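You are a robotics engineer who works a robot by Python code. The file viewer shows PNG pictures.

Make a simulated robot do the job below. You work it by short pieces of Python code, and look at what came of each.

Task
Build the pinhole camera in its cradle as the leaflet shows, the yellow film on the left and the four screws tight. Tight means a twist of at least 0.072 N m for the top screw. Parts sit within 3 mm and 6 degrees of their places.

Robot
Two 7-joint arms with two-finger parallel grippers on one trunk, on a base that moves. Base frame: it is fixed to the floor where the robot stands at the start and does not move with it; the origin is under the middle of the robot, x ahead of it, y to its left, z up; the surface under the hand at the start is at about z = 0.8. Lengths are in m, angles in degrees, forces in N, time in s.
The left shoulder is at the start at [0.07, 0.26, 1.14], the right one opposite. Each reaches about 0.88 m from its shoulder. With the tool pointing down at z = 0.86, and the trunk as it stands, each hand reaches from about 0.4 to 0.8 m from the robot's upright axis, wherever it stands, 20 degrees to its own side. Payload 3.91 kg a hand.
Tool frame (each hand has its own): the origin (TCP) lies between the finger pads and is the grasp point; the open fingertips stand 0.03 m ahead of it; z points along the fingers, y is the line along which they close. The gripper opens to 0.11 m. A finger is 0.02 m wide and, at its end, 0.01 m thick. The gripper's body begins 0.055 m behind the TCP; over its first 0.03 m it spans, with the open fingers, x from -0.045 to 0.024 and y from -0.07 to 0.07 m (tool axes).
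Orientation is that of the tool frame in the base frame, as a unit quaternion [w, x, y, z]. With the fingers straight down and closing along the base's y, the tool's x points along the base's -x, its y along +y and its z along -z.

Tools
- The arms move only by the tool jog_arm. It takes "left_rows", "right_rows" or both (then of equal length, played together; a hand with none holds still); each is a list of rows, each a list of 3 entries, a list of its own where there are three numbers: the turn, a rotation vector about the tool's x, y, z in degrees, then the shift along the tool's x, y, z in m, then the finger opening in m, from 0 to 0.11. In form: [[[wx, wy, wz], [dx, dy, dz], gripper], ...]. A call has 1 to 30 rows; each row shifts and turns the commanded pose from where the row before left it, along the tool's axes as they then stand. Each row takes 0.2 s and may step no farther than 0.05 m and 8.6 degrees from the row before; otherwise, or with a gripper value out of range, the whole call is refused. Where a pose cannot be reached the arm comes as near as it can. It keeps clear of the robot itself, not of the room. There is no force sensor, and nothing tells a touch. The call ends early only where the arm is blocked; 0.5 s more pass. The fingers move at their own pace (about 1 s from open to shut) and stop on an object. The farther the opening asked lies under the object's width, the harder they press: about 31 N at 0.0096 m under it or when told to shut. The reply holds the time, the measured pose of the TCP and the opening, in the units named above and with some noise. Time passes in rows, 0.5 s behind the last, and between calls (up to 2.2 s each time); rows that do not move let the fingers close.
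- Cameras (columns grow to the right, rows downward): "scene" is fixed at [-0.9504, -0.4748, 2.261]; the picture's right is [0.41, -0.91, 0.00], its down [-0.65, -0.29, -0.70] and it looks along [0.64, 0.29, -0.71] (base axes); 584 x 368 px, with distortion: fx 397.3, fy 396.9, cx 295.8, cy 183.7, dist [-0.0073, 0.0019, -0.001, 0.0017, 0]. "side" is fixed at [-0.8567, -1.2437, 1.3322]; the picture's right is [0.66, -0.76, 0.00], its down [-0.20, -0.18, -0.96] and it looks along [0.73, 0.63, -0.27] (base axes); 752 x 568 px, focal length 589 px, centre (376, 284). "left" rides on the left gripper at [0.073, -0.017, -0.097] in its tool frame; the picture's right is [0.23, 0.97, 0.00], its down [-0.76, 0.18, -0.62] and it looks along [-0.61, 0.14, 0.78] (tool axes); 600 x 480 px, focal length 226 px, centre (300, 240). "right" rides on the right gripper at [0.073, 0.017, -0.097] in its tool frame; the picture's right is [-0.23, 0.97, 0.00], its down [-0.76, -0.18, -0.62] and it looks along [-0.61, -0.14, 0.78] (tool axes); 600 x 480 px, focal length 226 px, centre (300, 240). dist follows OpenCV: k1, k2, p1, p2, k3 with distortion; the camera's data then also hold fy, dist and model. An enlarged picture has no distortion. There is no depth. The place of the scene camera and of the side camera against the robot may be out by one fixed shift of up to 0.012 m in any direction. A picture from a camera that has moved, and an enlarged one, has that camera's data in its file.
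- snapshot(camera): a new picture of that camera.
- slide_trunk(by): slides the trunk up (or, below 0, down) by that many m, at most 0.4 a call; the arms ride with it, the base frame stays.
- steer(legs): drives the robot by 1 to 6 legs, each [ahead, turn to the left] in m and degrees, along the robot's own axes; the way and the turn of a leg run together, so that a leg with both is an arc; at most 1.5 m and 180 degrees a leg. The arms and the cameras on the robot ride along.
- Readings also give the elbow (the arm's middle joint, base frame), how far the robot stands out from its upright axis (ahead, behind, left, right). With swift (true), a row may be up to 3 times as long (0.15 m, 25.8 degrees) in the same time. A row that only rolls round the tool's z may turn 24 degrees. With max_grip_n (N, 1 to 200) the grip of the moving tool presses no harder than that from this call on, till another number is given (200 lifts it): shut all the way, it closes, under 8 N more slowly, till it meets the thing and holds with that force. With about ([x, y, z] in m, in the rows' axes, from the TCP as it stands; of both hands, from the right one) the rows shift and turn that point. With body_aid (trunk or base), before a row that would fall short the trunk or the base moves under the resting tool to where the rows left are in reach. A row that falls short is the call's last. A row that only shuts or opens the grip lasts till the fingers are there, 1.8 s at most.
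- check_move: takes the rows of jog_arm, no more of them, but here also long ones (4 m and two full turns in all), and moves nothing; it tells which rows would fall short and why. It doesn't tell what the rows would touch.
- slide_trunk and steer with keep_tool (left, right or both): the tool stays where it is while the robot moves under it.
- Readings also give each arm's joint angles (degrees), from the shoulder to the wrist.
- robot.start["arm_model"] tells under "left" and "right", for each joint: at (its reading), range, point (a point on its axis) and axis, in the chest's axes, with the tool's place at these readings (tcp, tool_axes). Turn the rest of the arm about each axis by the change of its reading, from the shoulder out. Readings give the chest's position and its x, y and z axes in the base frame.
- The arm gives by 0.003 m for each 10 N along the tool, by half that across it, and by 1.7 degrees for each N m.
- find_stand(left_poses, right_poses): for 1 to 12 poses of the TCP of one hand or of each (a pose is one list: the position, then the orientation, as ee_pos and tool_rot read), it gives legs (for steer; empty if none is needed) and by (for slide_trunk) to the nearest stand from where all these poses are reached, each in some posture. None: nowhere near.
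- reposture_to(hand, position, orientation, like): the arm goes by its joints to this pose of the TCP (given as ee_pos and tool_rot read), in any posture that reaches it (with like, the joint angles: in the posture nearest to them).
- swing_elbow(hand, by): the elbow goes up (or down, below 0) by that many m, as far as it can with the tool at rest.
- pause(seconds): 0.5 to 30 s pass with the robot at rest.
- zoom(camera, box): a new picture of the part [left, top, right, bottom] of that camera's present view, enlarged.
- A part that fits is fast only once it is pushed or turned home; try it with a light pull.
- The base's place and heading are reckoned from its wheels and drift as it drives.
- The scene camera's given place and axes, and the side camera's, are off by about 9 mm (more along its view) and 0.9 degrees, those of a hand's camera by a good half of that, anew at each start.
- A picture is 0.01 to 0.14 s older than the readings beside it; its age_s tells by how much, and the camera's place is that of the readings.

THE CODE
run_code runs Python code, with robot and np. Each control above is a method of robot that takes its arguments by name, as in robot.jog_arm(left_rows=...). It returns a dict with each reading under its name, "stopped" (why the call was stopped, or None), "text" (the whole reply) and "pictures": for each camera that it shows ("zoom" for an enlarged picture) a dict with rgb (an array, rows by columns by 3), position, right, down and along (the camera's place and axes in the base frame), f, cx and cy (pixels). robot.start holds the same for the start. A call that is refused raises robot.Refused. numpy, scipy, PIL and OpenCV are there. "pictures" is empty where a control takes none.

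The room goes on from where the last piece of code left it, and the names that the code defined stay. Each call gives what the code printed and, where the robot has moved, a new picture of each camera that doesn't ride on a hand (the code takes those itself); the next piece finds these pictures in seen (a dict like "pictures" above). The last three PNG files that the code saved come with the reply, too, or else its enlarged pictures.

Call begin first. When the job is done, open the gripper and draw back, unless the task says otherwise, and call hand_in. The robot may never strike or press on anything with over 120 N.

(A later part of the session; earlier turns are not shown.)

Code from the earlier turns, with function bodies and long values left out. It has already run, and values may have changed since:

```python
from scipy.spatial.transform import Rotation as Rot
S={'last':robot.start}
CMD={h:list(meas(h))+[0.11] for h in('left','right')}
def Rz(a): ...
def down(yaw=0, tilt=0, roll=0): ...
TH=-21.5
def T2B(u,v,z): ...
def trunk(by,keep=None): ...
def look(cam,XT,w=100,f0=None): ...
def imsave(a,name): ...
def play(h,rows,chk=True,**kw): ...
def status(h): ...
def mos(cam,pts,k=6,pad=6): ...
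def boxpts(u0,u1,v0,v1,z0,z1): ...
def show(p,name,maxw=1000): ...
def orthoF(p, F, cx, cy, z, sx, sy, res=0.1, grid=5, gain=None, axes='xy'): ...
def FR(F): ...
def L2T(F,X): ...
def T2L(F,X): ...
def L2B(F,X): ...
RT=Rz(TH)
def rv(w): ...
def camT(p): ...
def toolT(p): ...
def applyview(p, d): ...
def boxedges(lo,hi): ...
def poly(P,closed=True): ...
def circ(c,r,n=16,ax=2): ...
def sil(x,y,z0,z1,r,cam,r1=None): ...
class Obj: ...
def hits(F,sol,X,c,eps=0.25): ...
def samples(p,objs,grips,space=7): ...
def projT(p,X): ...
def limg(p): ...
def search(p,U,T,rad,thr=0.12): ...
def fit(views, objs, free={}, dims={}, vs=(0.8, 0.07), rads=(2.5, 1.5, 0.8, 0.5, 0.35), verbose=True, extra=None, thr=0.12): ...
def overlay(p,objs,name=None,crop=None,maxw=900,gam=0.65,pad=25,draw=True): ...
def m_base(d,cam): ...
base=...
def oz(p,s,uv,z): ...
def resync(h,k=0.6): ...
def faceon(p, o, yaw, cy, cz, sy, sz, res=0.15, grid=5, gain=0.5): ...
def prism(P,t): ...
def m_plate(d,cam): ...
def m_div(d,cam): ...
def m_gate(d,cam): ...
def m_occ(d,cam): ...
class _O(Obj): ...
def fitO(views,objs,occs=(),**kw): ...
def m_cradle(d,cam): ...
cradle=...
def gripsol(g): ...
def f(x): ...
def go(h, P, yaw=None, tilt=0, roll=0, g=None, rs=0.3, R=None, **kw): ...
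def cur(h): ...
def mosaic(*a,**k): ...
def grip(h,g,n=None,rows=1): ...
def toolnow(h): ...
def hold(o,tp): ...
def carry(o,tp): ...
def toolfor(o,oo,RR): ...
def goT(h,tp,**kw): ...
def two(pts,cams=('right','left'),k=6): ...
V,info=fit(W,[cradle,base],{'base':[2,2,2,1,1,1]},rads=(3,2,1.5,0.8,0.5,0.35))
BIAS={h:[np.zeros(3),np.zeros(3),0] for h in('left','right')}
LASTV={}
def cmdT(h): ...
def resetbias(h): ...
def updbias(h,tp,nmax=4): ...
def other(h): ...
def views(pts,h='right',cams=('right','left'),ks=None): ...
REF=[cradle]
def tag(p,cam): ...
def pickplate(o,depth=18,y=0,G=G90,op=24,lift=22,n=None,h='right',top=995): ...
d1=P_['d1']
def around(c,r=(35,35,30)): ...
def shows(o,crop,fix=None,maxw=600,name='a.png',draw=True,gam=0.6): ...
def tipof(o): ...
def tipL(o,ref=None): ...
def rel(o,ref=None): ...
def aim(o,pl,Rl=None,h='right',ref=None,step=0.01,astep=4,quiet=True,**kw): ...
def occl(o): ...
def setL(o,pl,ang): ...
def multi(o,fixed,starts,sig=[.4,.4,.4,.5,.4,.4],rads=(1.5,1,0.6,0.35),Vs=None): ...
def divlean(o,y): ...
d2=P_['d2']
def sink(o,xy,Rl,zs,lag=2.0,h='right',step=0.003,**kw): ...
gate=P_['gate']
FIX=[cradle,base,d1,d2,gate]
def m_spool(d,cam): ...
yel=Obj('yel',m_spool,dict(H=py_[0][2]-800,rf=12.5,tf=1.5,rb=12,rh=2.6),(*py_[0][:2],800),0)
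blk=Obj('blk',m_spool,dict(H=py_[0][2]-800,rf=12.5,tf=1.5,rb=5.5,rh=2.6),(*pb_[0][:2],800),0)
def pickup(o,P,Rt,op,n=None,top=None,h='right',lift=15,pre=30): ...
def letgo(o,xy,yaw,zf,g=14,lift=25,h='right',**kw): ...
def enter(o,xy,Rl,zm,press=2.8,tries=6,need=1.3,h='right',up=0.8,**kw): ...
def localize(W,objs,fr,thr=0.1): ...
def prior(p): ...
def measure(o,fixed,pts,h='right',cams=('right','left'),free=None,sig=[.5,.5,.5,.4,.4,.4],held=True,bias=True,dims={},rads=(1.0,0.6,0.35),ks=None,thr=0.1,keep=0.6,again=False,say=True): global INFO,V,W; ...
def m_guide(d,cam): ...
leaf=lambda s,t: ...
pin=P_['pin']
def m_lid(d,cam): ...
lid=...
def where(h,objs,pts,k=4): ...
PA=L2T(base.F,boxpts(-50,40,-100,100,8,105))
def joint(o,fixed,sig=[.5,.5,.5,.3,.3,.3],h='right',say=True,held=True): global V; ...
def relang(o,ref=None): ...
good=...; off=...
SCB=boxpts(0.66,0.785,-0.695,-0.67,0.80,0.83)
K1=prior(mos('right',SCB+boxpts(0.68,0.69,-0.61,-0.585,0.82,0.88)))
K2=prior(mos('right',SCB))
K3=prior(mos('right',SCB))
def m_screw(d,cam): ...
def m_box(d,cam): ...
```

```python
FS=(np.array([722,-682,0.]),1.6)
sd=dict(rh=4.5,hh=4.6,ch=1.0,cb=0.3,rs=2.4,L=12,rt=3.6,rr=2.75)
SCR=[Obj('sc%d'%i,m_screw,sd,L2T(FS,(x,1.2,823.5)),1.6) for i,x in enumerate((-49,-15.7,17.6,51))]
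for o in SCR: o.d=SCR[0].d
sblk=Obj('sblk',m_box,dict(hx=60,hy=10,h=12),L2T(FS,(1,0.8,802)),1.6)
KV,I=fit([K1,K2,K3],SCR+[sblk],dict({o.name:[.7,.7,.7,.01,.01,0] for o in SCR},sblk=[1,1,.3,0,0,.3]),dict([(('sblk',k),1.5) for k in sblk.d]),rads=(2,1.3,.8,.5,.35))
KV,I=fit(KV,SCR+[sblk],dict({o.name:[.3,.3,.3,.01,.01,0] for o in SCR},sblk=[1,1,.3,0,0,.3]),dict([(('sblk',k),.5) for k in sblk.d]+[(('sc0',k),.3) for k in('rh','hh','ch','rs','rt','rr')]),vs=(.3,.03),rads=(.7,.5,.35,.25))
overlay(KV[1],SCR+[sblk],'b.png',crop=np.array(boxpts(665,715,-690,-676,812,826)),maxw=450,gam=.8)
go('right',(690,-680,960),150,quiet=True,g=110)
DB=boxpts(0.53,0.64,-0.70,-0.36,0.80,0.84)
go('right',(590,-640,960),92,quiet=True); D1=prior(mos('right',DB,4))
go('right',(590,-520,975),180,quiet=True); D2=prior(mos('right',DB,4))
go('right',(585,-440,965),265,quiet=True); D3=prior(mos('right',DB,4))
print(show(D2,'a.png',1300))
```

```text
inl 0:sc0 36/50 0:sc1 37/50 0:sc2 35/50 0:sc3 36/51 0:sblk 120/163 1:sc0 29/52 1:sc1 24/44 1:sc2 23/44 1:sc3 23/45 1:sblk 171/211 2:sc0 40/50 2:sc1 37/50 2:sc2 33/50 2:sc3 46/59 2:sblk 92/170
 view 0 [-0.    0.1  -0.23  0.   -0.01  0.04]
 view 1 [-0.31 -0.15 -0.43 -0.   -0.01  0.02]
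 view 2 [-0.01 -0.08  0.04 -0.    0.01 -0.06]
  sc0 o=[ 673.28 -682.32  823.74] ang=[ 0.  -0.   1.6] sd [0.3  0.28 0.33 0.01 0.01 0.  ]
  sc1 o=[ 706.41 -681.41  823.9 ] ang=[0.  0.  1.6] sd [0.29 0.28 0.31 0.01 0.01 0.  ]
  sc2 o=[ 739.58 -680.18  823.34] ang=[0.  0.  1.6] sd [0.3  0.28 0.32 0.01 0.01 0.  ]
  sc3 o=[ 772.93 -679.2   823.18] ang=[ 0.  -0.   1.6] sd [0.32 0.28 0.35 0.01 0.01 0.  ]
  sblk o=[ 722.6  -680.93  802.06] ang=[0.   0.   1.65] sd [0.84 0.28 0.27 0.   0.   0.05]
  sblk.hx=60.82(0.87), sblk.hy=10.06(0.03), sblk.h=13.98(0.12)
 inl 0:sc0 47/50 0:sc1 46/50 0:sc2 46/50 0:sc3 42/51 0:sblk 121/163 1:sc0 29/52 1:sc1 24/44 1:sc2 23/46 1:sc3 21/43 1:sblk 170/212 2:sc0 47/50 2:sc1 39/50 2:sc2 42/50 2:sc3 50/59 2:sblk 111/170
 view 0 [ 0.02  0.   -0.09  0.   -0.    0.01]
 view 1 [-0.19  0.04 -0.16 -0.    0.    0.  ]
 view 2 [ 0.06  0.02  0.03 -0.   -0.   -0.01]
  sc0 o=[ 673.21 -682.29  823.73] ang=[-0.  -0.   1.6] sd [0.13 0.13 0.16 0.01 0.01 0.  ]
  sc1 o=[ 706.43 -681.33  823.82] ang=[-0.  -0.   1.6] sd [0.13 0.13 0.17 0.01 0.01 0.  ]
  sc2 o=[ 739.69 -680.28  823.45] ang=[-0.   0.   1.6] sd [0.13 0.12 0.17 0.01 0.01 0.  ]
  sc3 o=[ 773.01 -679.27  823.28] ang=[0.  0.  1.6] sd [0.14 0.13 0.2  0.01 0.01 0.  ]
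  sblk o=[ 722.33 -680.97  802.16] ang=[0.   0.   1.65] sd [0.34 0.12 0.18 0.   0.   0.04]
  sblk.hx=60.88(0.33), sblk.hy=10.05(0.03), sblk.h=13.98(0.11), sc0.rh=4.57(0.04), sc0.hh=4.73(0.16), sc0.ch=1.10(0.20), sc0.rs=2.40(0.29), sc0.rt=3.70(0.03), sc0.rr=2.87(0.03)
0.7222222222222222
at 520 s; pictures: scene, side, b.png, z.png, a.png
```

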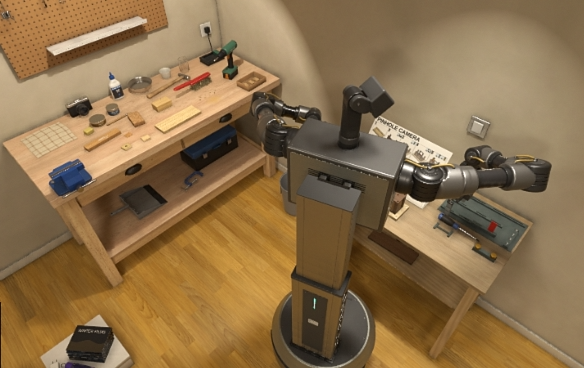

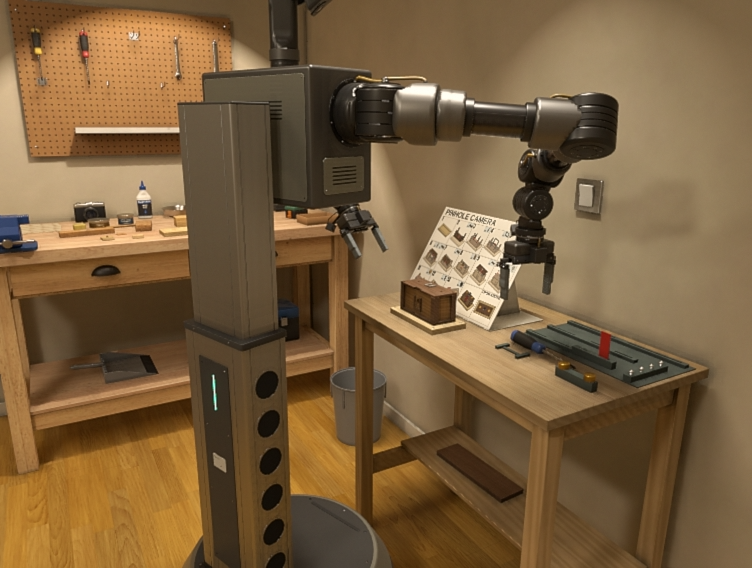

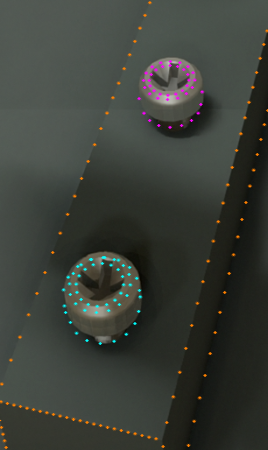

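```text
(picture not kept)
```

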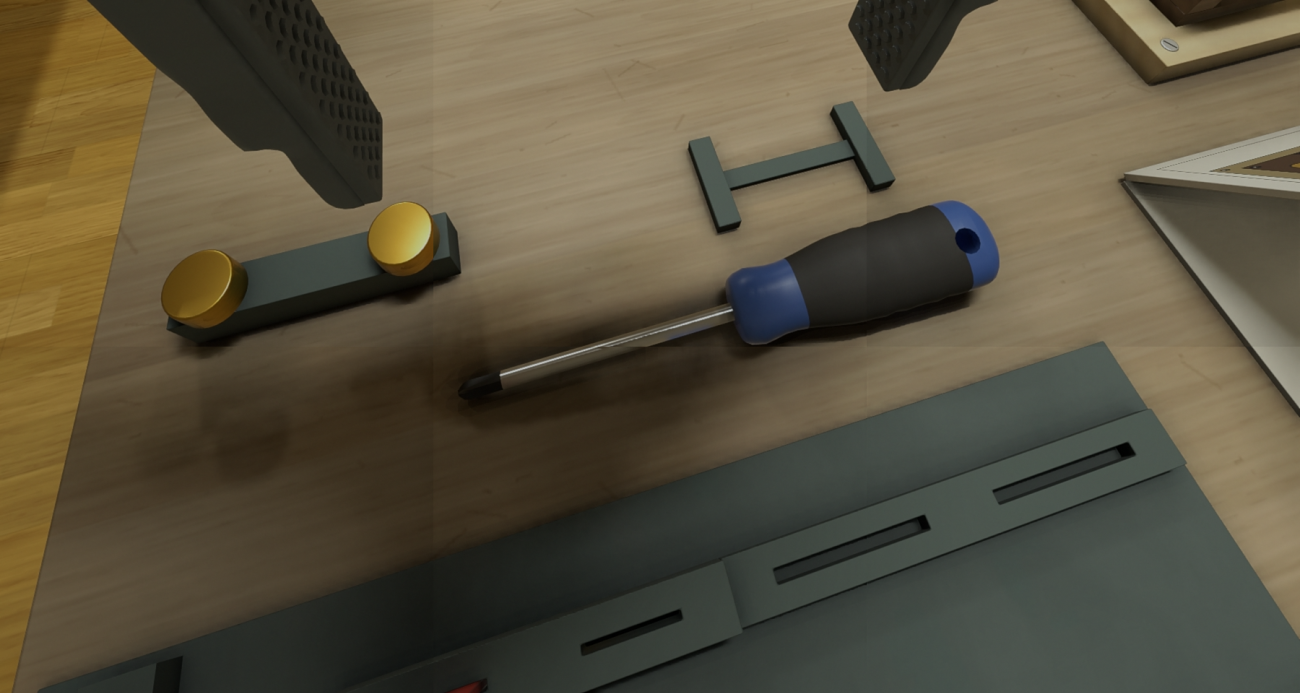

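```python
for o,x in zip(SCR,(-49,-15.7,17.6,51)): o.o[2]=825.0
KV,I=fit([K1,K2,K3],SCR+[sblk],dict({o.name:[.5,.5,.3,.01,.01,0] for o in SCR},sblk=[.5,.5,.3,0,0,.3]),dict([(('sc0',k),.3) for k in('rh','hh','ch','rs','rt','rr')]+[(('sblk','hx'),1)]),rads=(1,.7,.5,.35,.25))
im1=overlay(KV[1],SCR+[sblk],crop=np.array(boxpts(665,715,-690,-676,812,826)),maxw=450,gam=.8); imsave(im1,'b.png')
```

```text
inl 0:sc0 46/50 0:sc1 45/50 0:sc2 45/50 0:sc3 42/51 0:sblk 142/163 1:sc0 52/52 1:sc1 41/46 1:sc2 39/46 1:sc3 33/45 1:sblk 170/211 2:sc0 46/50 2:sc1 41/50 2:sc2 42/50 2:sc3 48/59 2:sblk 110/170
 view 0 [ 0.22  0.24  0.2  -0.   -0.02  0.05]
 view 1 [-0.58  0.   -0.14 -0.   -0.    0.03]
 view 2 [-0.15  0.06  0.26  0.    0.01 -0.07]
  sc0 o=[ 673.46 -682.29  824.85] ang=[ 0.  -0.   1.6] sd [0.23 0.21 0.16 0.01 0.01 0.  ]
  sc1 o=[ 706.58 -681.33  824.88] ang=[-0.  -0.   1.6] sd [0.22 0.21 0.16 0.01 0.01 0.  ]
  sc2 o=[ 739.71 -680.38  824.91] ang=[-0.   0.   1.6] sd [0.22 0.21 0.17 0.01 0.01 0.  ]
  sc3 o=[ 772.81 -679.42  824.92] ang=[-0.   0.   1.6] sd [0.24 0.21 0.2  0.01 0.01 0.  ]
  sblk o=[ 722.31 -680.83  802.56] ang=[0.   0.   1.66] sd [0.42 0.21 0.17 0.   0.   0.05]
  sc0.rh=4.55(0.04), sc0.hh=4.79(0.18), sc0.ch=1.14(0.17), sc0.rs=2.46(0.14), sc0.rt=3.68(0.02), sc0.rr=2.87(0.03), sblk.hx=60.92(0.44)
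at 520 s; pictures: b.png
```

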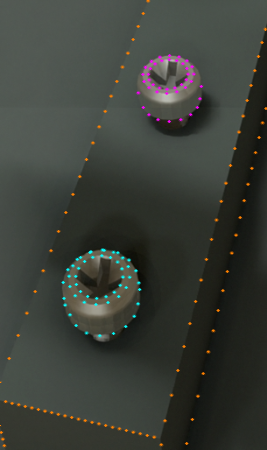

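```python
def servo(h,P,Rt,objs,pts,tol=(0.7,0.7,0.5),tries=6,k=6,say=False):
    P=np.array(P,float)
    for i in range(tries):
        B=BIAS[h]; goT(h,(P-B[0]+(0.3*np.array([1,1,0])*(-1)**i if i>1 else 0),rv(-B[1])@Rt),quiet=True,step=0.006,rs=0)
        p=prior(mos(h,np.array(pts)/1000,k)); (p,),I=localize([p],objs,{}); tp=toolT(p); LASTV[h]=p; updbias(h,tp)
        e=tp[0]-P; q=np.sum(list(I['q'].values()),0)
        if say: print('  e',e.round(1),'%d/%d'%tuple(q))
        if (np.abs(e)<=tol).all(): break
    print(' servo',i+1,'e',e.round(2),'%d/%d'%tuple(q)); return p
def pickscrew(i):
    o=SCR[i]; rest=[s for s in SCR[i:]]; Rt=RT.T@down(TH+181.6); P=o.o+[0,0,23.8]
    goT('right',(P+[0,0,90],Rt),g=20,quiet=True); goT('right',(P+[0,0,20],Rt),quiet=True,step=0.03,rs=0.5); resetbias('right')
    pts=np.array(boxpts(o.o[0]-15,o.o[0]+60,-695,-668,814,826))
    servo('right',P+[0,0,8],Rt,rest+[sblk],pts,tol=(3,3,3))
    p=servo('right',P,Rt,rest+[sblk],pts)
    hold(o,toolT(p)); grip('right',0,15,rows=3)
    go('right',cur('right')+[0,0,18],step=0.004,rs=0,quiet=True)
    go('right',cur('right')+[0,0,110],step=0.03,quiet=True)
    o.rel=(np.array([o.rel[0][0],0.0,o.rel[0][2]]),o.rel[1]); carry(o,toolnow('right')); resetbias('right'); print(o.rel[0])
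go('right',(620,-560,975),181.6,quiet=True,g=20)
pickscrew(0)
sc=SCR[0]
p=look('right',sc.o/1000,100); carry(sc,toolT(p)); imsave(np.hstack([overlay(p,[sc],crop=L2T(sc.F,boxpts(-12,12,-12,12,-18,3)),maxw=450,draw=d_) for d_ in(True,False)]),'a.png')
```

```text
servo 1 e [-0.01  1.01  0.06] 252/269
 servo 3 e [0.44 0.36 0.16] 239/261
right opening 7.9
[-0.4859  0.     23.9596]
at 533 s; pictures: scene, side, z.png, a.png
```

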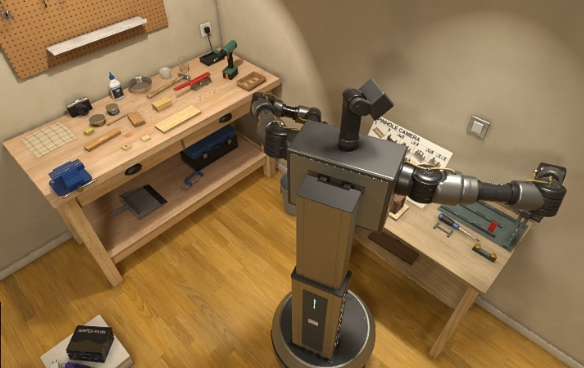

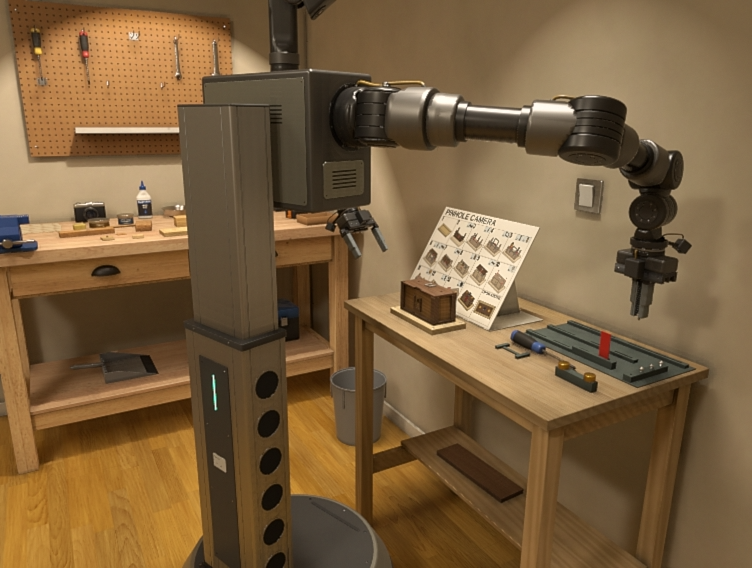

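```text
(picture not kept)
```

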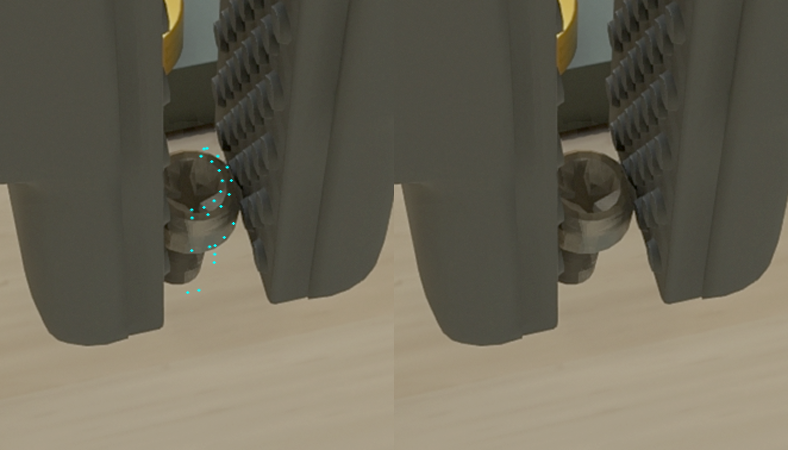

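```python
def gripsol(g):
    h=g/2+0.4
    return [((-47,-74,-85),(25.5,74,-54)),((-47,-80,-200),(30,80,-85)),((-11,h,-55),(11.5,h+11.5,29.8)),((-11,-h-11.5,-55),(11.5,-h,29.8)),((-12.5,h,-55),(12.5,h+16,9)),((-12.5,-h-16,-55),(12.5,-h,9))]
go('left',(425,85,965),-72,42)
go('right',(600,-450,985),170,quiet=True); go('right',(505,-220,985),170,quiet=True)
HOLES=[(-28,75),(28,-75),(28,75),(-28,-75)]
sc.tip=(0,0,-15)
def yawR(o,yaw):
    # object rotation (base frame) that has the tool upright at this yaw
    return base.R.T@(RT.T@down(TH+yaw))@o.rel[1]
aim(sc,(*HOLES[0],115),yawR(sc,170),step=0.04,astep=7.5); resync('right',.6)
aim(sc,(*HOLES[0],99),yawR(sc,170))
PA=L2T(base.F,boxpts(-40,40,-20,90,60,120))
measure(sc,FIX,PA,sig=[.5,.5,.5,3,3,0],rads=(2,1.5,1,0.6,0.35),dims={('sc0','L'):2},ks={'right':6},keep=0.4); print(sc.d)
shows(sc,L2T(base.F,boxpts(-40,-16,63,87,86,120)),maxw=500)
```

```text
l T [425.2  84.2 965.9] err [ 0.2 -0.8  0.9] rot [-0.07 -0.41  0.08] g 110.1 J [71, 44, -98, 108, -38, 5, 54]
sc0 @[-26.88 74.9 98.28] [ -0.3 -0.1 -11.7] | 26/35 4/12 loc 543/647 523/656 slip [ 0.3 0. -0.1] [-0.3 -0.2 -0. ] dev [ 0.7 0.3 -0.6] (POOR)
{'rh': np.float64(4.547971254805566), 'hh': np.float64(4.7855894087371205), 'ch': np.float64(1.1436082391159192), 'cb': 0.3, 'rs': np.float64(2.4649198181637484), 'L': np.float64(11.711610756917807), 'rt': np.float64(3.6767299283323336), 'rr': np.float64(2.867770340022262)}
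at 540 s; pictures: scene, side, z.png, a.png
```

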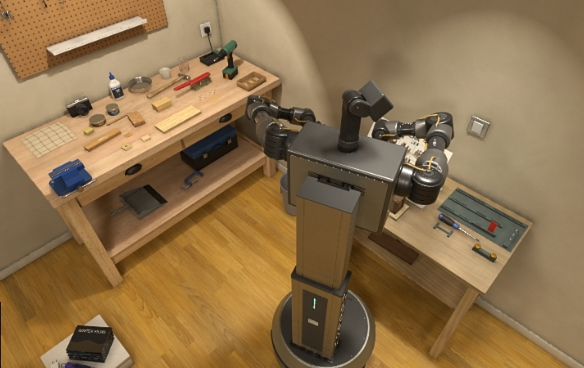

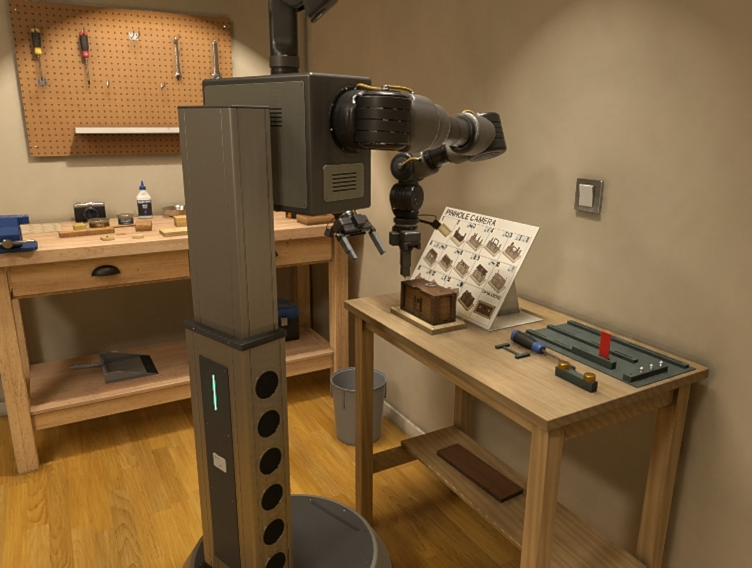

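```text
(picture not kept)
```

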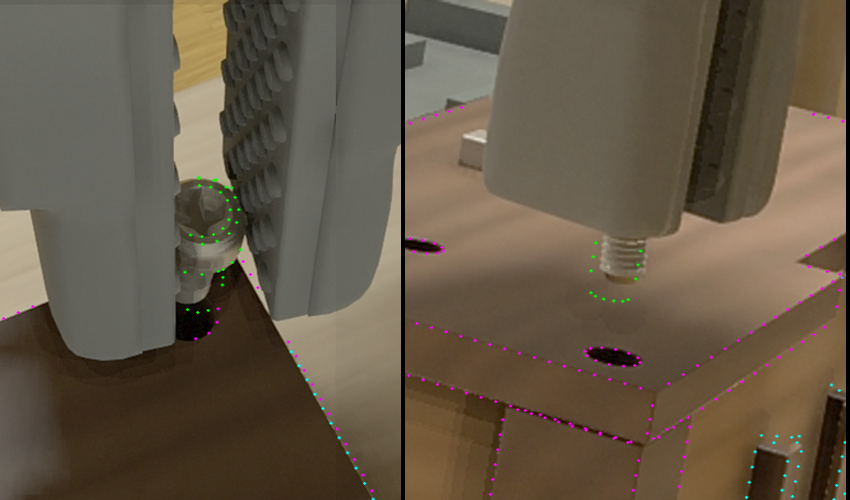

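```python
sd_=sc.d; sd_.update(rh=4.55,hh=4.8,ch=1.1,rs=2.45,L=10,rt=3.68,rr=2.87)
for o in SCR: o.tip=(0,0,-14.8)
def multifit(o,fixed,sig,n=12,spread=(1,1,1,3,3,0),rads=(1,0.6,0.35),dims={},Vs=None,thr=0.1,say=True):
    o0,R0_,d0=o.o.copy(),o.R.copy(),dict(o.d); best=None; rg=np.random.default_rng(1)
    for i in range(n):
        d=rg.normal(size=6)*np.array(spread)*(i>0); o.o=o0+d[:3]; o.R=rv(d[3:])@R0_; o.d.update(d0)
        try: _,I=fit(Vs or V,[occl(x) for x in fixed]+[o],{o.name:sig},dims,vs=(0.05,0.01),rads=rads,verbose=False,thr=thr)
        except ValueError: continue
        Q=list(I['q'].values()); s_=sum(a for a,b in Q)/max(1,sum(b for a,b in Q))
        if best is None or s_>best[0]: best=(s_,o.o.copy(),o.R.copy(),Q,dict(o.d))
    o.o,o.R=best[1:3]; o.d.update(best[4])
    if say: print(' M',rel(o),best[3])
    return best[0]
multifit(sc,FIX,[.5,.5,.5,3,3,0],n=16,dims={('sc0','L'):0.5}); print(sc.d['L'])
tp=toolT(V[0]); hold(sc,tp); print(sc.rel[0])
shows(sc,L2T(base.F,boxpts(-36,-20,67,83,90,116)),maxw=400)
```

```text
M sc0 @[-27.21  74.15  98.54] [ -0.2   0.7 -11.7] [(26, 32), (6, 8)]
9.882694593989974
[-0.1819  0.7324 24.0443]
at 540 s; pictures: a.png
```

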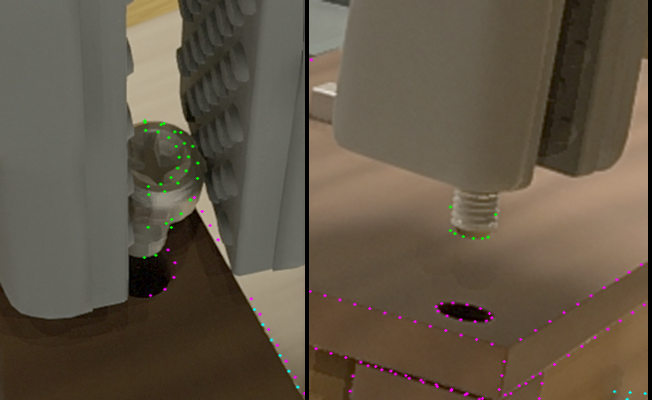

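```python
SK=dict(sig=[.15,.15,.15,.5,.5,0],rads=(0.6,0.35),ks={'right':6},keep=0.5)
Rl=yawR(sc,170)
aim(sc,(*HOLES[0],93),Rl); measure(sc,FIX,PA,**SK)
aim(sc,(*HOLES[0],92),Rl); measure(sc,FIX,PA,**SK)
ok=enter(sc,HOLES[0],Rl,90.1,press=3,need=1.8,**SK)
if ok: sink(sc,HOLES[0],Rl,(84.5,82.5,81),lag=1.5,step=0.002,**SK)
shows(sc,L2T(base.F,boxpts(-40,-16,63,87,86,106)),maxw=400)
```

```text
sc0 @[-27.62 75. 93.3 ] [ -0.1 0.7 -11.8] | 25/32 6/8 loc 498/624 544/656 slip [-0. 0. 0.] [-0. 0. -0.] dev [0.3 0.3 0.3]
sc0 @[-28.27 75.78 92.21] [ -0.2 0.7 -11.7] | 24/32 7/8 loc 531/627 536/657 slip [-0. 0. -0.] [-0. 0. -0.] dev [-0.2 0.8 0.2]
sc0 @[-28.07 75.22 87.52] [ -0.3 0.7 -11.7] | 22/30 2/2 loc 530/633 522/649 slip [ 0. 0. -0.] [0. 0. 0.] dev [0. 0.3 0.4]
sc0 @[-29.14 74.08 84.6 ] [ -0.2 0.8 -11.6] | 20/28 0/0 loc 432/641 451/631 slip [-0. 0. 0.] [ 0. -0. -0.] dev [-0.7 -0.7 0.1]
sc0 @[-29. 73.99 82.8 ] [ -0.1 0.7 -11.7] | 22/28 0/0 loc 379/640 447/626 slip [-0. 0. 0.] [ 0. 0. -0.] dev [-1. -0.9 0.3]
sc0 @[-28.09 74.33 83.47] [ -0.1 0.6 -11.8] | 19/28 0/0 loc 411/639 446/607 slip [ 0. 0. -0.] [0. 0. 0.] dev [-0.4 -0.4 2.5]
at 545 s; pictures: scene, side, z.png, a.png
```

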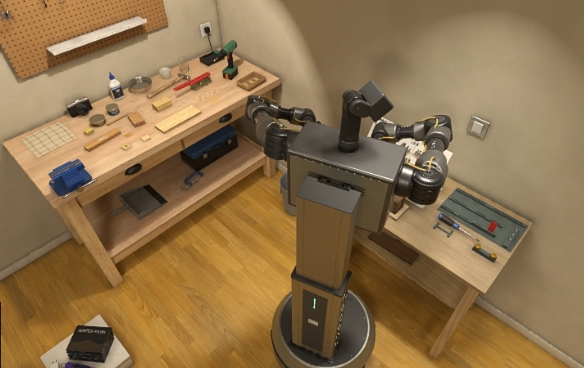

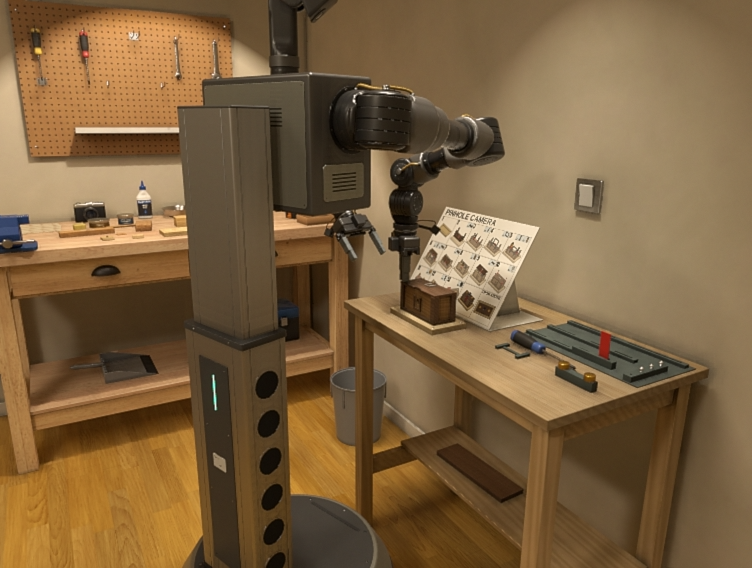

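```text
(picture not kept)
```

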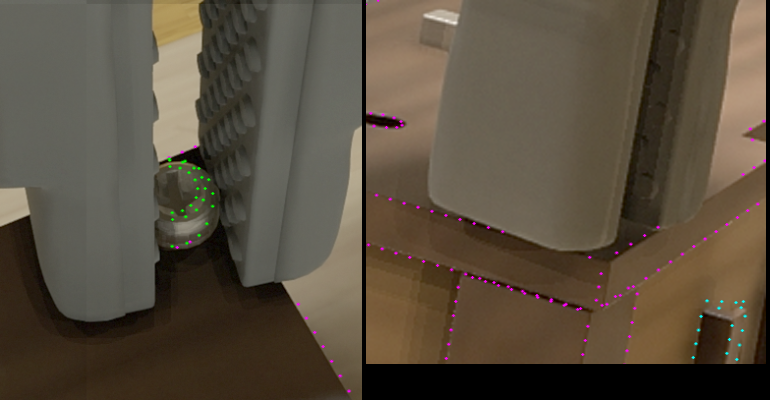

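```python
lid.inbase=False
LF={'lid':[.5,.5,0.02,0.01,0.01,.3]}; SK['free']=LF
PA=L2T(base.F,boxpts(-50,50,-60,100,8,105))
measure(sc,FIX,PA,bias=False,**SK); print(rel(lid),rel(base,cradle))
def spin(h,C,ang,dz=0,per=15,g=None):
    # turn the tool about the vertical through C (T mm) by ang (deg, + = anticlockwise from above), sinking by dz
    n=int(np.ceil(abs(ang)/per)); p,R,g0=CMD[h]; g=g0 if g is None else g/1000; c=T2B(*C)/1000; rows=[]; p0,R0_=p.copy(),R.copy()
    for i in range(1,n+1):
        Q=Rz(ang*i/n); p1=c+Q@(p0-c)+np.array([0,0,dz*i/n/1000]); R1=Q@R0_
        w=Rot.from_matrix(R.T@R1).as_rotvec(degrees=True); rows.append([[float(a) for a in w],[float(a) for a in R.T@(p1-p)],float(g)]); p,R=p1,R1
    return play(h,rows)
def axisCMD(o,h='right'):
    # where the held screw's axis is in command space
    c=cmdT(h); return c[0]+c[1]@o.rel[0]
aim(sc,(*HOLES[0],82),Rl,step=0.002)
spin('right',axisCMD(sc),-115,-0.3,per=8)
measure(sc,FIX,PA,bias=False,**SK); print(rel(lid),rel(base,cradle)); status('right')
shows(sc,L2T(base.F,boxpts(-40,-16,63,87,86,106)),maxw=400)
```

```text
sc0 @[-28.08 74.16 83.37] [ -0.1 0.6 -11.8] | 21/28 0/0 loc 493/731 655/874 slip [0. 0. 0.] [ 0. -0. -0.] dev [-0.4 -0.7 2.4]
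lid @[ 0.35 -0.66 84.12] [-0.  -0.   0.4] base @[-0.17  0.86  7.53] [-0.  -0.  -0.1]
sc0 @[-28.16 75.91 83.11] [ -0.3 0.4 -126.6] | 18/28 0/0 loc 651/828 670/858 slip [ 0. -0. 0.] [-0. 0. -0.] dev [-0.2 0.1 1.4]
    base @[-0.21  0.16  7.53] [-0.  -0.  -0.3]
lid @[-0.18 -0.41 84.12] [-0.  -0.   0.6] base @[-0.21  0.16  7.53] [-0.  -0.  -0.3]
r T [466.4 -78.1 929.4] err [-1.3  1.5  1. ] rot [-0.16  0.14 -0.28] g 8.0 J [82, 4, -109, 98, -72, -10, 150]
at 549 s; pictures: scene, side, z.png, a.png
```

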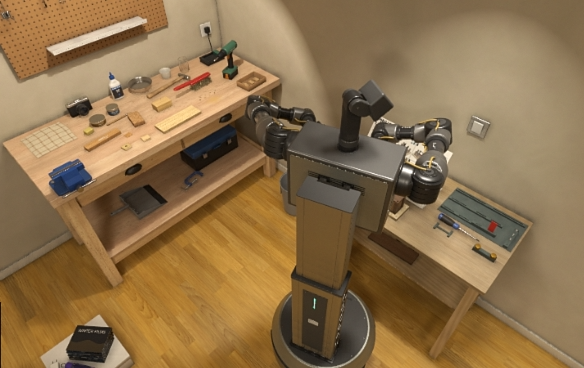

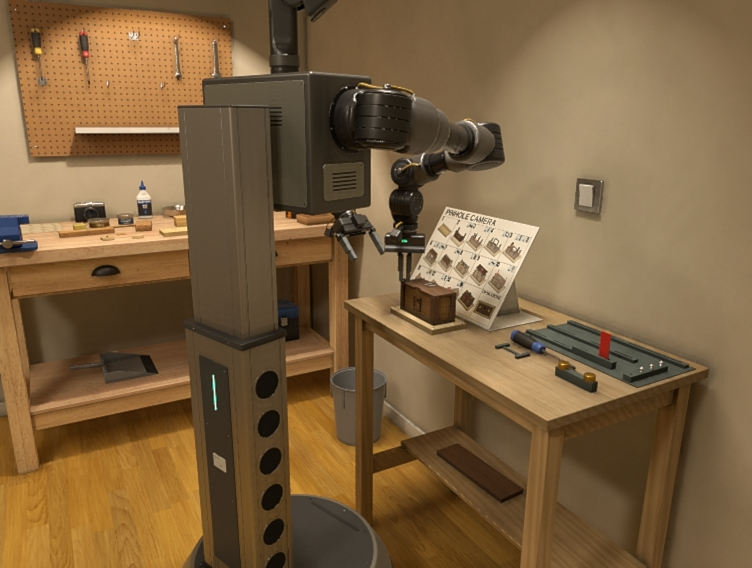

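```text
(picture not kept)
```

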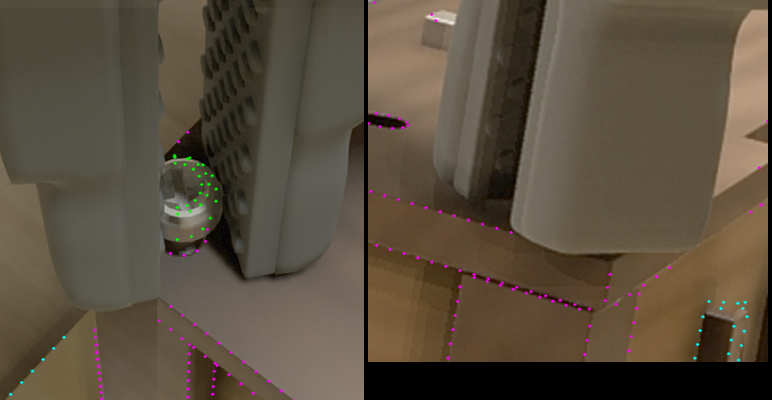

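```python
go('right',cur('right')+[0,0,1.0],rs=0,quiet=True)
grip('right',24)
go('right',cur('right')+[0,0,22],step=0.008,rs=0,quiet=True)
def seescrew(o,hole,n=6,say=True):
    o.R=base.R.copy(); z=tipL(o)[2]; o.o=L2T(base.F,(*hole,z+14.8))
    measure(o,[x for x in FIX if x is not o],PA,held=False,sig=[.3,.3,.5,1,1,0],rads=(1,0.6,0.35),ks={'right':6},free=LF,say=False)
    multifit(o,[x for x in FIX if x is not o],[.3,.3,.5,1,1,0],n=n,spread=(.4,.4,.6,1,1,0),rads=(.7,.5,.3),say=say)
    return T2L(base.F,o.o)[2]
print(seescrew(sc,HOLES[0])); print(rel(lid),rel(base,cradle))
CR=L2T(base.F,boxpts(-36,-20,67,83,88,100))
imsave(np.vstack([np.hstack([overlay(p,[sc,lid],crop=CR,maxw=300,draw=d_,pad=5,gam=.8)[:240,:300] for d_ in(True,False)][:2]) for p in V[:1]]),'a.png');imsave(np.hstack([overlay(V[1],[sc,lid],crop=CR,maxw=400,draw=d_,pad=5,gam=.8) for d_ in(True,False)]),'b.png')
```

```text
right opening 24.4
 M sc0 @[-28.06  75.12  82.95] [ 0.1  0.  -0. ] [(43, 50), (30, 42)]
97.75180499704874
lid @[-0.14 -0.24 84.13] [-0.  -0.   0.7] base @[-0.16 -0.48  7.53] [-0.  -0.  -0.2]
at 551 s; pictures: scene, side, z.png, a.png, b.png
```

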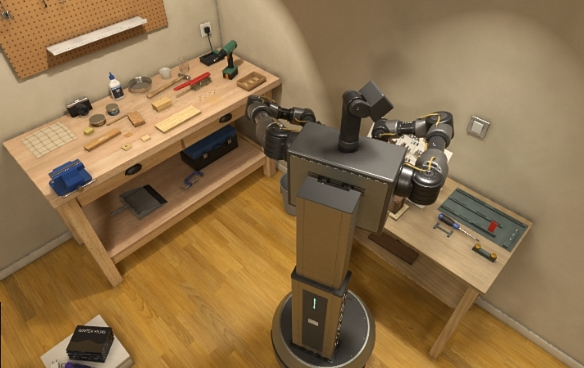

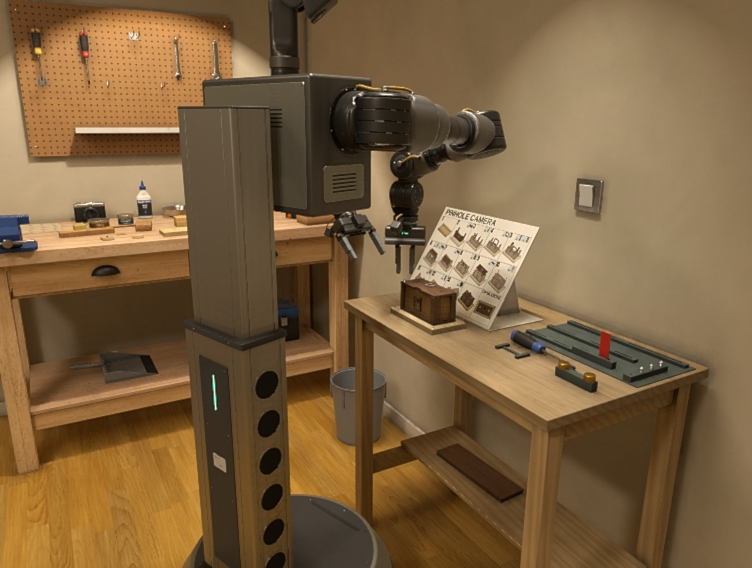

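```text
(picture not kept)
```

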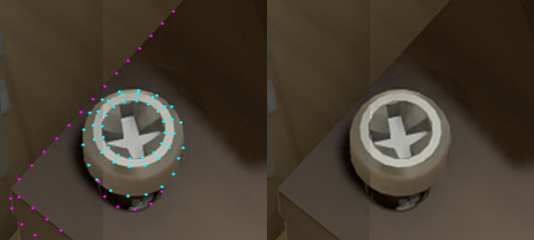

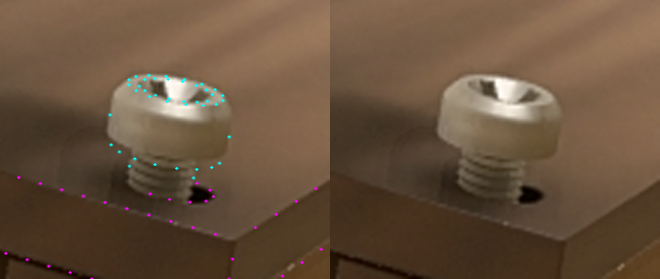

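```python
FIX.append(sc); sc.inbase=True
def tyaw(h='right'):
    R=cmdT(h)[1]; return np.degrees(np.arctan2(-R[1,0],-R[0,0]))
def j7(h='right'): return S['last'][h+'_joint angles'][6]
def locate(o,say=False,cams=('right','left')):
    # localise both cameras, the base and the lid; the screw o only hides things
    measure(o,[x for x in FIX if x is not o],PA,held=False,sig=[.15,.15,.3,.01,.01,0],rads=(.6,.35),ks={'right':5},free=LF,say=say,cams=cams)
    return toolT(V[0])
def stroke(o,hole,ztop,n=12,pitch=0.8,amax=320,say=True,per=15):
    C=L2T(base.F,(*hole,0)); ztip=max(90.1+0.9+pitch*amax/360*(ztop-94.9>0.3),ztop-4.8-0.6); zt=base.o[2]+ztip+29.6
    c=cur('right'); B=BIAS['right']
    go('right',(C[0]-B[0][0],C[1]-B[0][1],max(c[2],zt+5)),g=22,rs=0,quiet=True,step=0.02)
    spin('right',cur('right'),max(0,j7()+160)*1.0,per=22)
    yw=tyaw(); Rt=RT.T@down(TH+yw); resetb=True
    for i in range(4):
        B=BIAS['right']; P=np.array([C[0],C[1],zt+(3 if i==0 else 0)])
        goT('right',(P-B[0],rv(-B[1])@Rt),rs=0,quiet=True,step=0.004)
        o.o=L2T(base.F,(*hole,ztop)); tp=locate(o); updbias('right',tp,3); C=L2T(base.F,(*hole,0)); e=tp[0]-np.array([C[0],C[1],zt])
        if i and np.hypot(*e[:2])<1.3 and abs(e[2])<0.6: break
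    ex=(-e*[1,1,0])@tp[1]; grip('right',0,n,rows=2); g0=S['last']['right_opening']
    ang=-min(amax,163-j7()); cc=cmdT('right')
    spin('right',cc[0]+cc[1]@np.array([ex[0],0,0]),ang,pitch*ang/360,per=per)
    if say: print(' e',e.round(1),'turned',round(ang),'grip',round(g0*1000,1),round(S['last']['right_opening']*1000,1)); 
    return ang
def release(lift=8):
    grip('right',22); go('right',cur('right')+[0,0,lift],step=0.006,rs=0,quiet=True)
stroke(sc,HOLES[0],97.75); status('right')
release(14); print(seescrew(sc,HOLES[0])); print(rel(lid),rel(base,cradle))
imsave(np.hstack([overlay(p,[],crop=CR,maxw=300,pad=5,gam=.8)[:200] for p in V]),'b.png')
```

```text
right opening 8.4
 e [ 0.8 -0.9 -0.3] turned -318 grip 8.4 8.4
r T [468.4 -79.7 928.7] err [ 1.3  0.4 -0.5] rot [ 0.09 -0.06 -0.09] g 8.4 J [82, 4, -108, 98, -73, -11, 155]
right opening 22.4
 M sc0 @[-27.99  75.23  82.17] [ 0.5  0.  -0.2] [(43, 51), (31, 42)]
96.97063360486737
lid @[-0.16 -0.36 84.13] [-0.  -0.   0.7] base @[-0.56 -0.8   7.53] [-0.  -0.  -0.1]
at 566 s; pictures: scene, side, z.png, b.png
```

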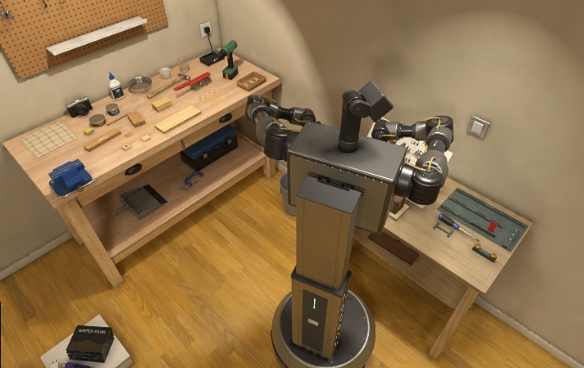

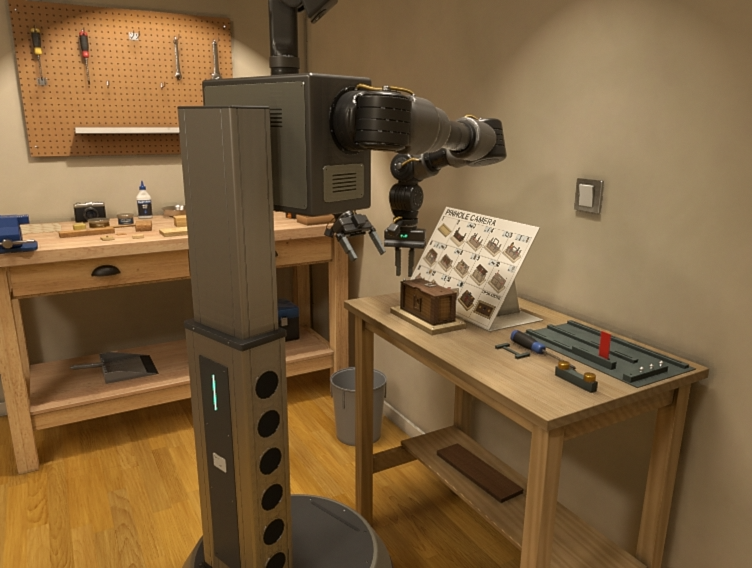

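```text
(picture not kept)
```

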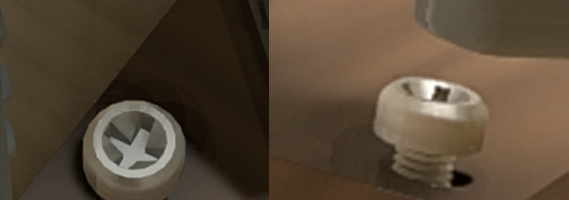

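```python
ZT={0:96.97}
SK=dict(sig=[.02,.02,.02,.02,.02,0],rads=(0.6,0.35),ks={'right':5},keep=0,free=LF)
def startscrew(i,yaw=265):
    global PA
    o=SCR[i]; hole=HOLES[i]
    go('right',(505,-220,985),170,quiet=True); go('right',(600,-450,985),181,quiet=True,g=20)
    pickscrew(i)
    go('right',(600,-450,985),200,quiet=True); go('right',(510,-260,985),yaw,quiet=True)
    Rl=yawR(o,yaw); PA=L2T(base.F,boxpts(-50,50,-100,100,8,105))
    aim(o,(*hole,112),Rl,step=0.04,astep=7.5); resync('right',.6)
    aim(o,(*hole,97),Rl); measure(o,FIX,PA,**SK)
    hl=T2L(base.F,L2T(lid.F,(*hole,0)))[:2]; print('lid hole',hl.round(2))
    aim(o,(*hl,93),Rl); measure(o,FIX,PA,**SK)
    shows(o,L2T(base.F,boxpts(hole[0]-10,hole[0]+10,hole[1]-10,hole[1]+10,88,112)),maxw=300)
    return o,hole,hl,Rl
def seatscrew(o,hole,hl,Rl):
    ok=enter(o,0.7*hl+0.3*np.array(hole),Rl,90.1,press=3,need=1.8,**SK)
    if ok: ok=enter(o,hole,Rl,84.0,press=2.6,need=0.35,tries=4,up=1.5,**SK)
    print(ok,rel(lid))
    if ok:
        aim(o,(*hole,82.2),Rl,step=0.002); ang=-(160-j7())
        spin('right',axisCMD(o),ang,0.8*ang/360,per=12); print('turned',ang)
        go('right',cur('right')+[0,0,0.8],rs=0,quiet=True); release(16)
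        i=SCR.index(o); ZT[i]=seescrew(o,hole); FIX.append(o); o.inbase=True; print(ZT,rel(lid))
        imsave(np.hstack([overlay(p,[],crop=L2T(base.F,boxpts(hole[0]-8,hole[0]+8,hole[1]-8,hole[1]+8,88,100)),maxw=250,pad=5,gam=.8)[:160] for p in V]),'b.png')
go('right',cur('right')+[0,0,30],quiet=True,rs=0)
st=startscrew(1)
```

```text
servo 1 e [-0.67  1.04  0.28] 250/265
 servo 1 e [ 0.49 -0.31  0.21] 233/249
right opening 8.2
[-0.5715  0.     24.0047]
sc1 @[ 27.89 -74.58 97.24] [-0.4 0.1 83.5] | 21/36 10/19 loc 492/595 799/983 slip [-0. 0. -0.] [0. 0. 0.] dev [-0.2 0.4 0.2]
lid hole [ 28.63 -75.15]
sc1 @[ 29.31 -75.42 93.59] [ 0.3 0.2 83.5] | 22/36 9/20 loc 457/597 813/983 slip [-0. 0. -0.] [ 0. 0. -0.] dev [ 1. -0.3 0.6]
at 589 s; pictures: scene, side, z.png, a.png
```

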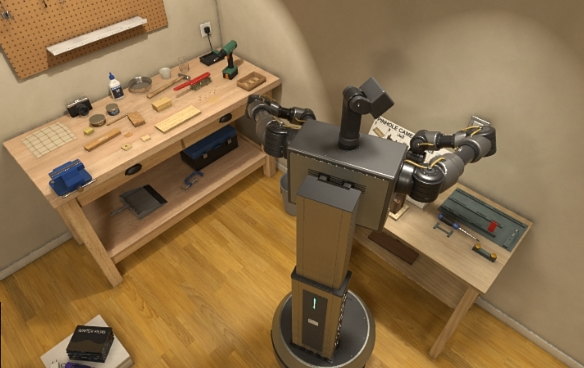

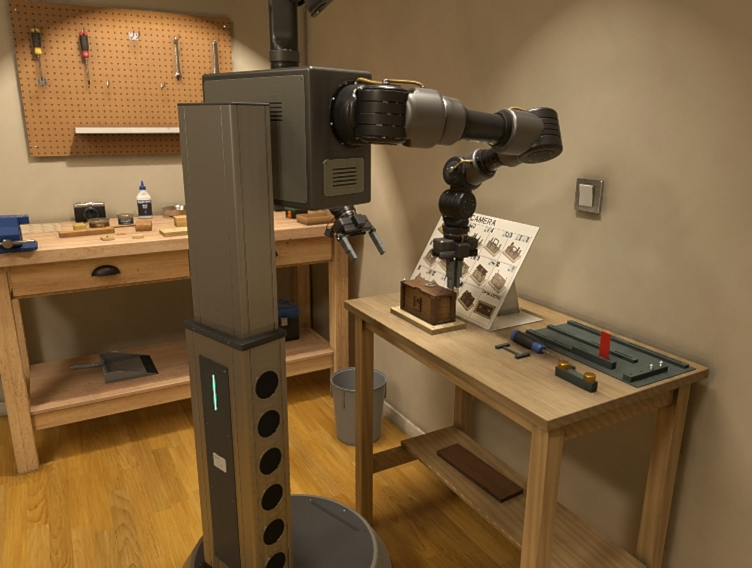

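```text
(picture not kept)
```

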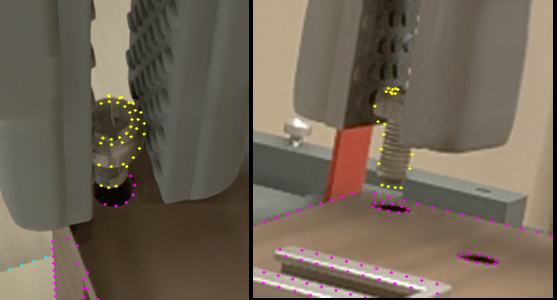

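```python
seatscrew(*st)
```

```text
sc1 @[ 28.79 -76.19 88.63] [-0.5 0.1 83.5] | 21/33 4/13 loc 434/596 815/978 slip [-0. 0. -0.] [0. 0. 0.] dev [ 0.1 -1. 1.5]
sc1 @[ 29.17 -75.89 87.44] [-0.4 0. 83.4] | 22/33 4/13 loc 440/597 805/978 slip [-0. 0. -0.] [ 0. -0. 0.] dev [ 0.7 -1.3 0.3]
sc1 @[ 28.06 -75.82 82.76] [-0.4 0.1 83.4] | 19/32 5/13 loc 472/603 807/964 slip [ 0. 0. -0.] [ 0. -0. 0.] dev [ 0.1 -0.9 1.4]
True lid @[-0.12 -0.48 84.13] [-0.  -0.   0.7]
turned -231.8
right opening 21.8
 M sc1 @[ 27.96 -75.03  82.8 ] [ 0.3 -0.1  0.2] [(47, 50), (30, 34)]
{0: 96.97, 1: np.float64(97.59813030391825)} lid @[-0.25 -0.27 84.13] [-0.  -0.   0.5]
at 600 s; pictures: scene, side, z.png, b.png
```

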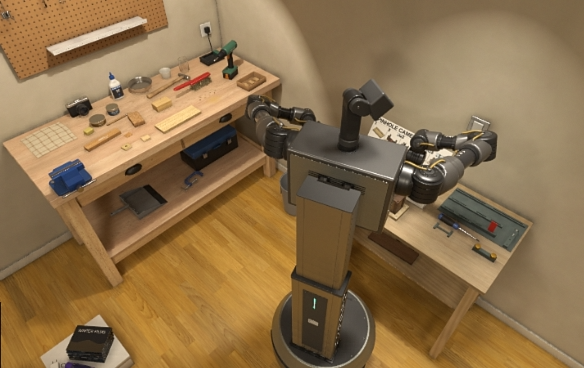

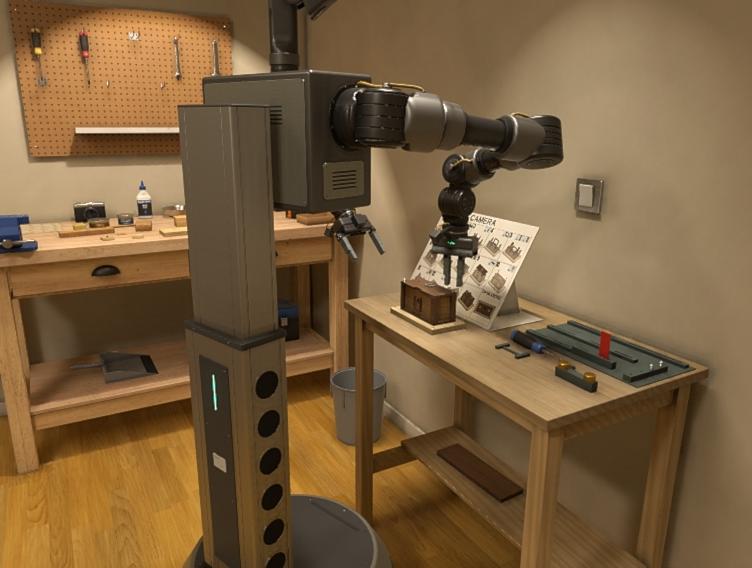

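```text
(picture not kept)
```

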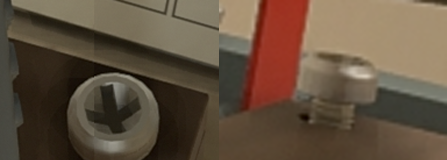

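```python
go('right',cur('right')+[0,0,30],quiet=True,rs=0)
trunk(-0.03,keep='both')
st=startscrew(2); seatscrew(*st)
```

```text
chest [-0.0264, -0.2082, 1.3099]
 servo 1 e [-0.47  0.53  1.8 ] 170/224
 servo 4 e [-0.38  0.09 -0.37] 171/233
right opening 8.0
[ 0.3276  0.     23.4304]
sc2 @[29.21 74.99 96.58] [ 0.1 0.1 83.7] | 20/34 6/14 loc 435/521 779/981 slip [ 0. -0. -0.] [-0. -0. -0.] dev [ 1.2 0.2 -0.4]
lid hole [27.02 74.8 ]
sc2 @[26.39 74.67 94.1 ] [ 0.1 0.1 83.7] | 17/34 9/14 loc 449/539 781/972 slip [ 0. 0. -0.] [-0. -0. -0.] dev [-0.5 -0.3 1.1]
sc2 @[26.86 74.01 87.97] [ 0.1 0.1 83.7] | 20/31 5/8 loc 437/525 770/960 slip [ 0. 0. -0.] [ 0. -0. -0.] dev [-0.4 -0.8 0.9]
sc2 @[27.95 75.11 82.56] [ 0.1 0.2 83.6] | 14/30 1/10 loc 429/491 747/941 slip [ 0. 0. -0.] [ 0. -0. -0.] dev [-0.5 -0.2 1.2]
True lid @[-0.18 -0.56 84.14] [-0.  -0.   0.5]
turned -225.9
right opening 21.9
 M sc2 @[27.99 75.18 82.82] [ 0.1 -0.1  0.1] [(43, 50), (35, 43)]
{0: 96.97, 1: np.float64(97.59813030391825), 2: np.float64(97.62318079613283)} lid @[-0.25 -0.26 84.14] [-0.  -0.   0.4]
at 636 s; pictures: scene, side, a.png, z.png, b.png
```

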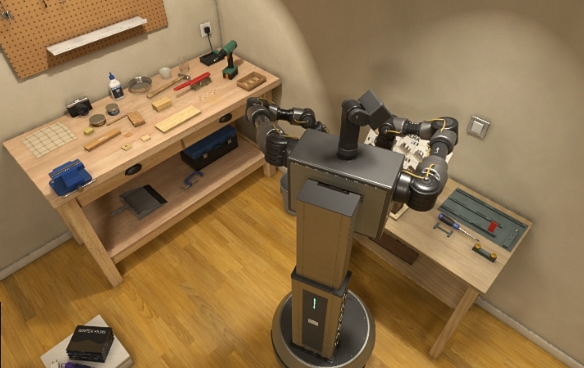

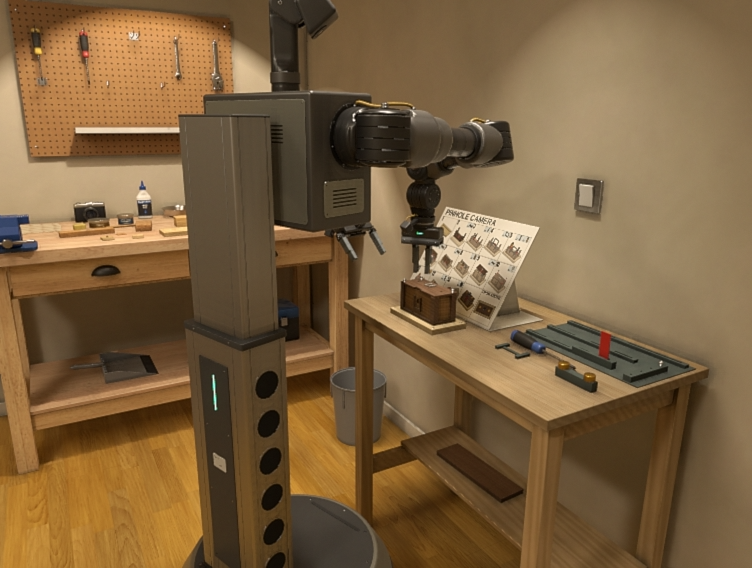

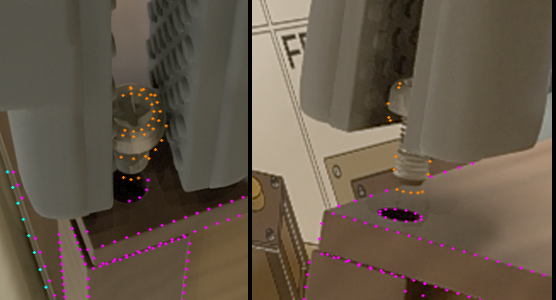

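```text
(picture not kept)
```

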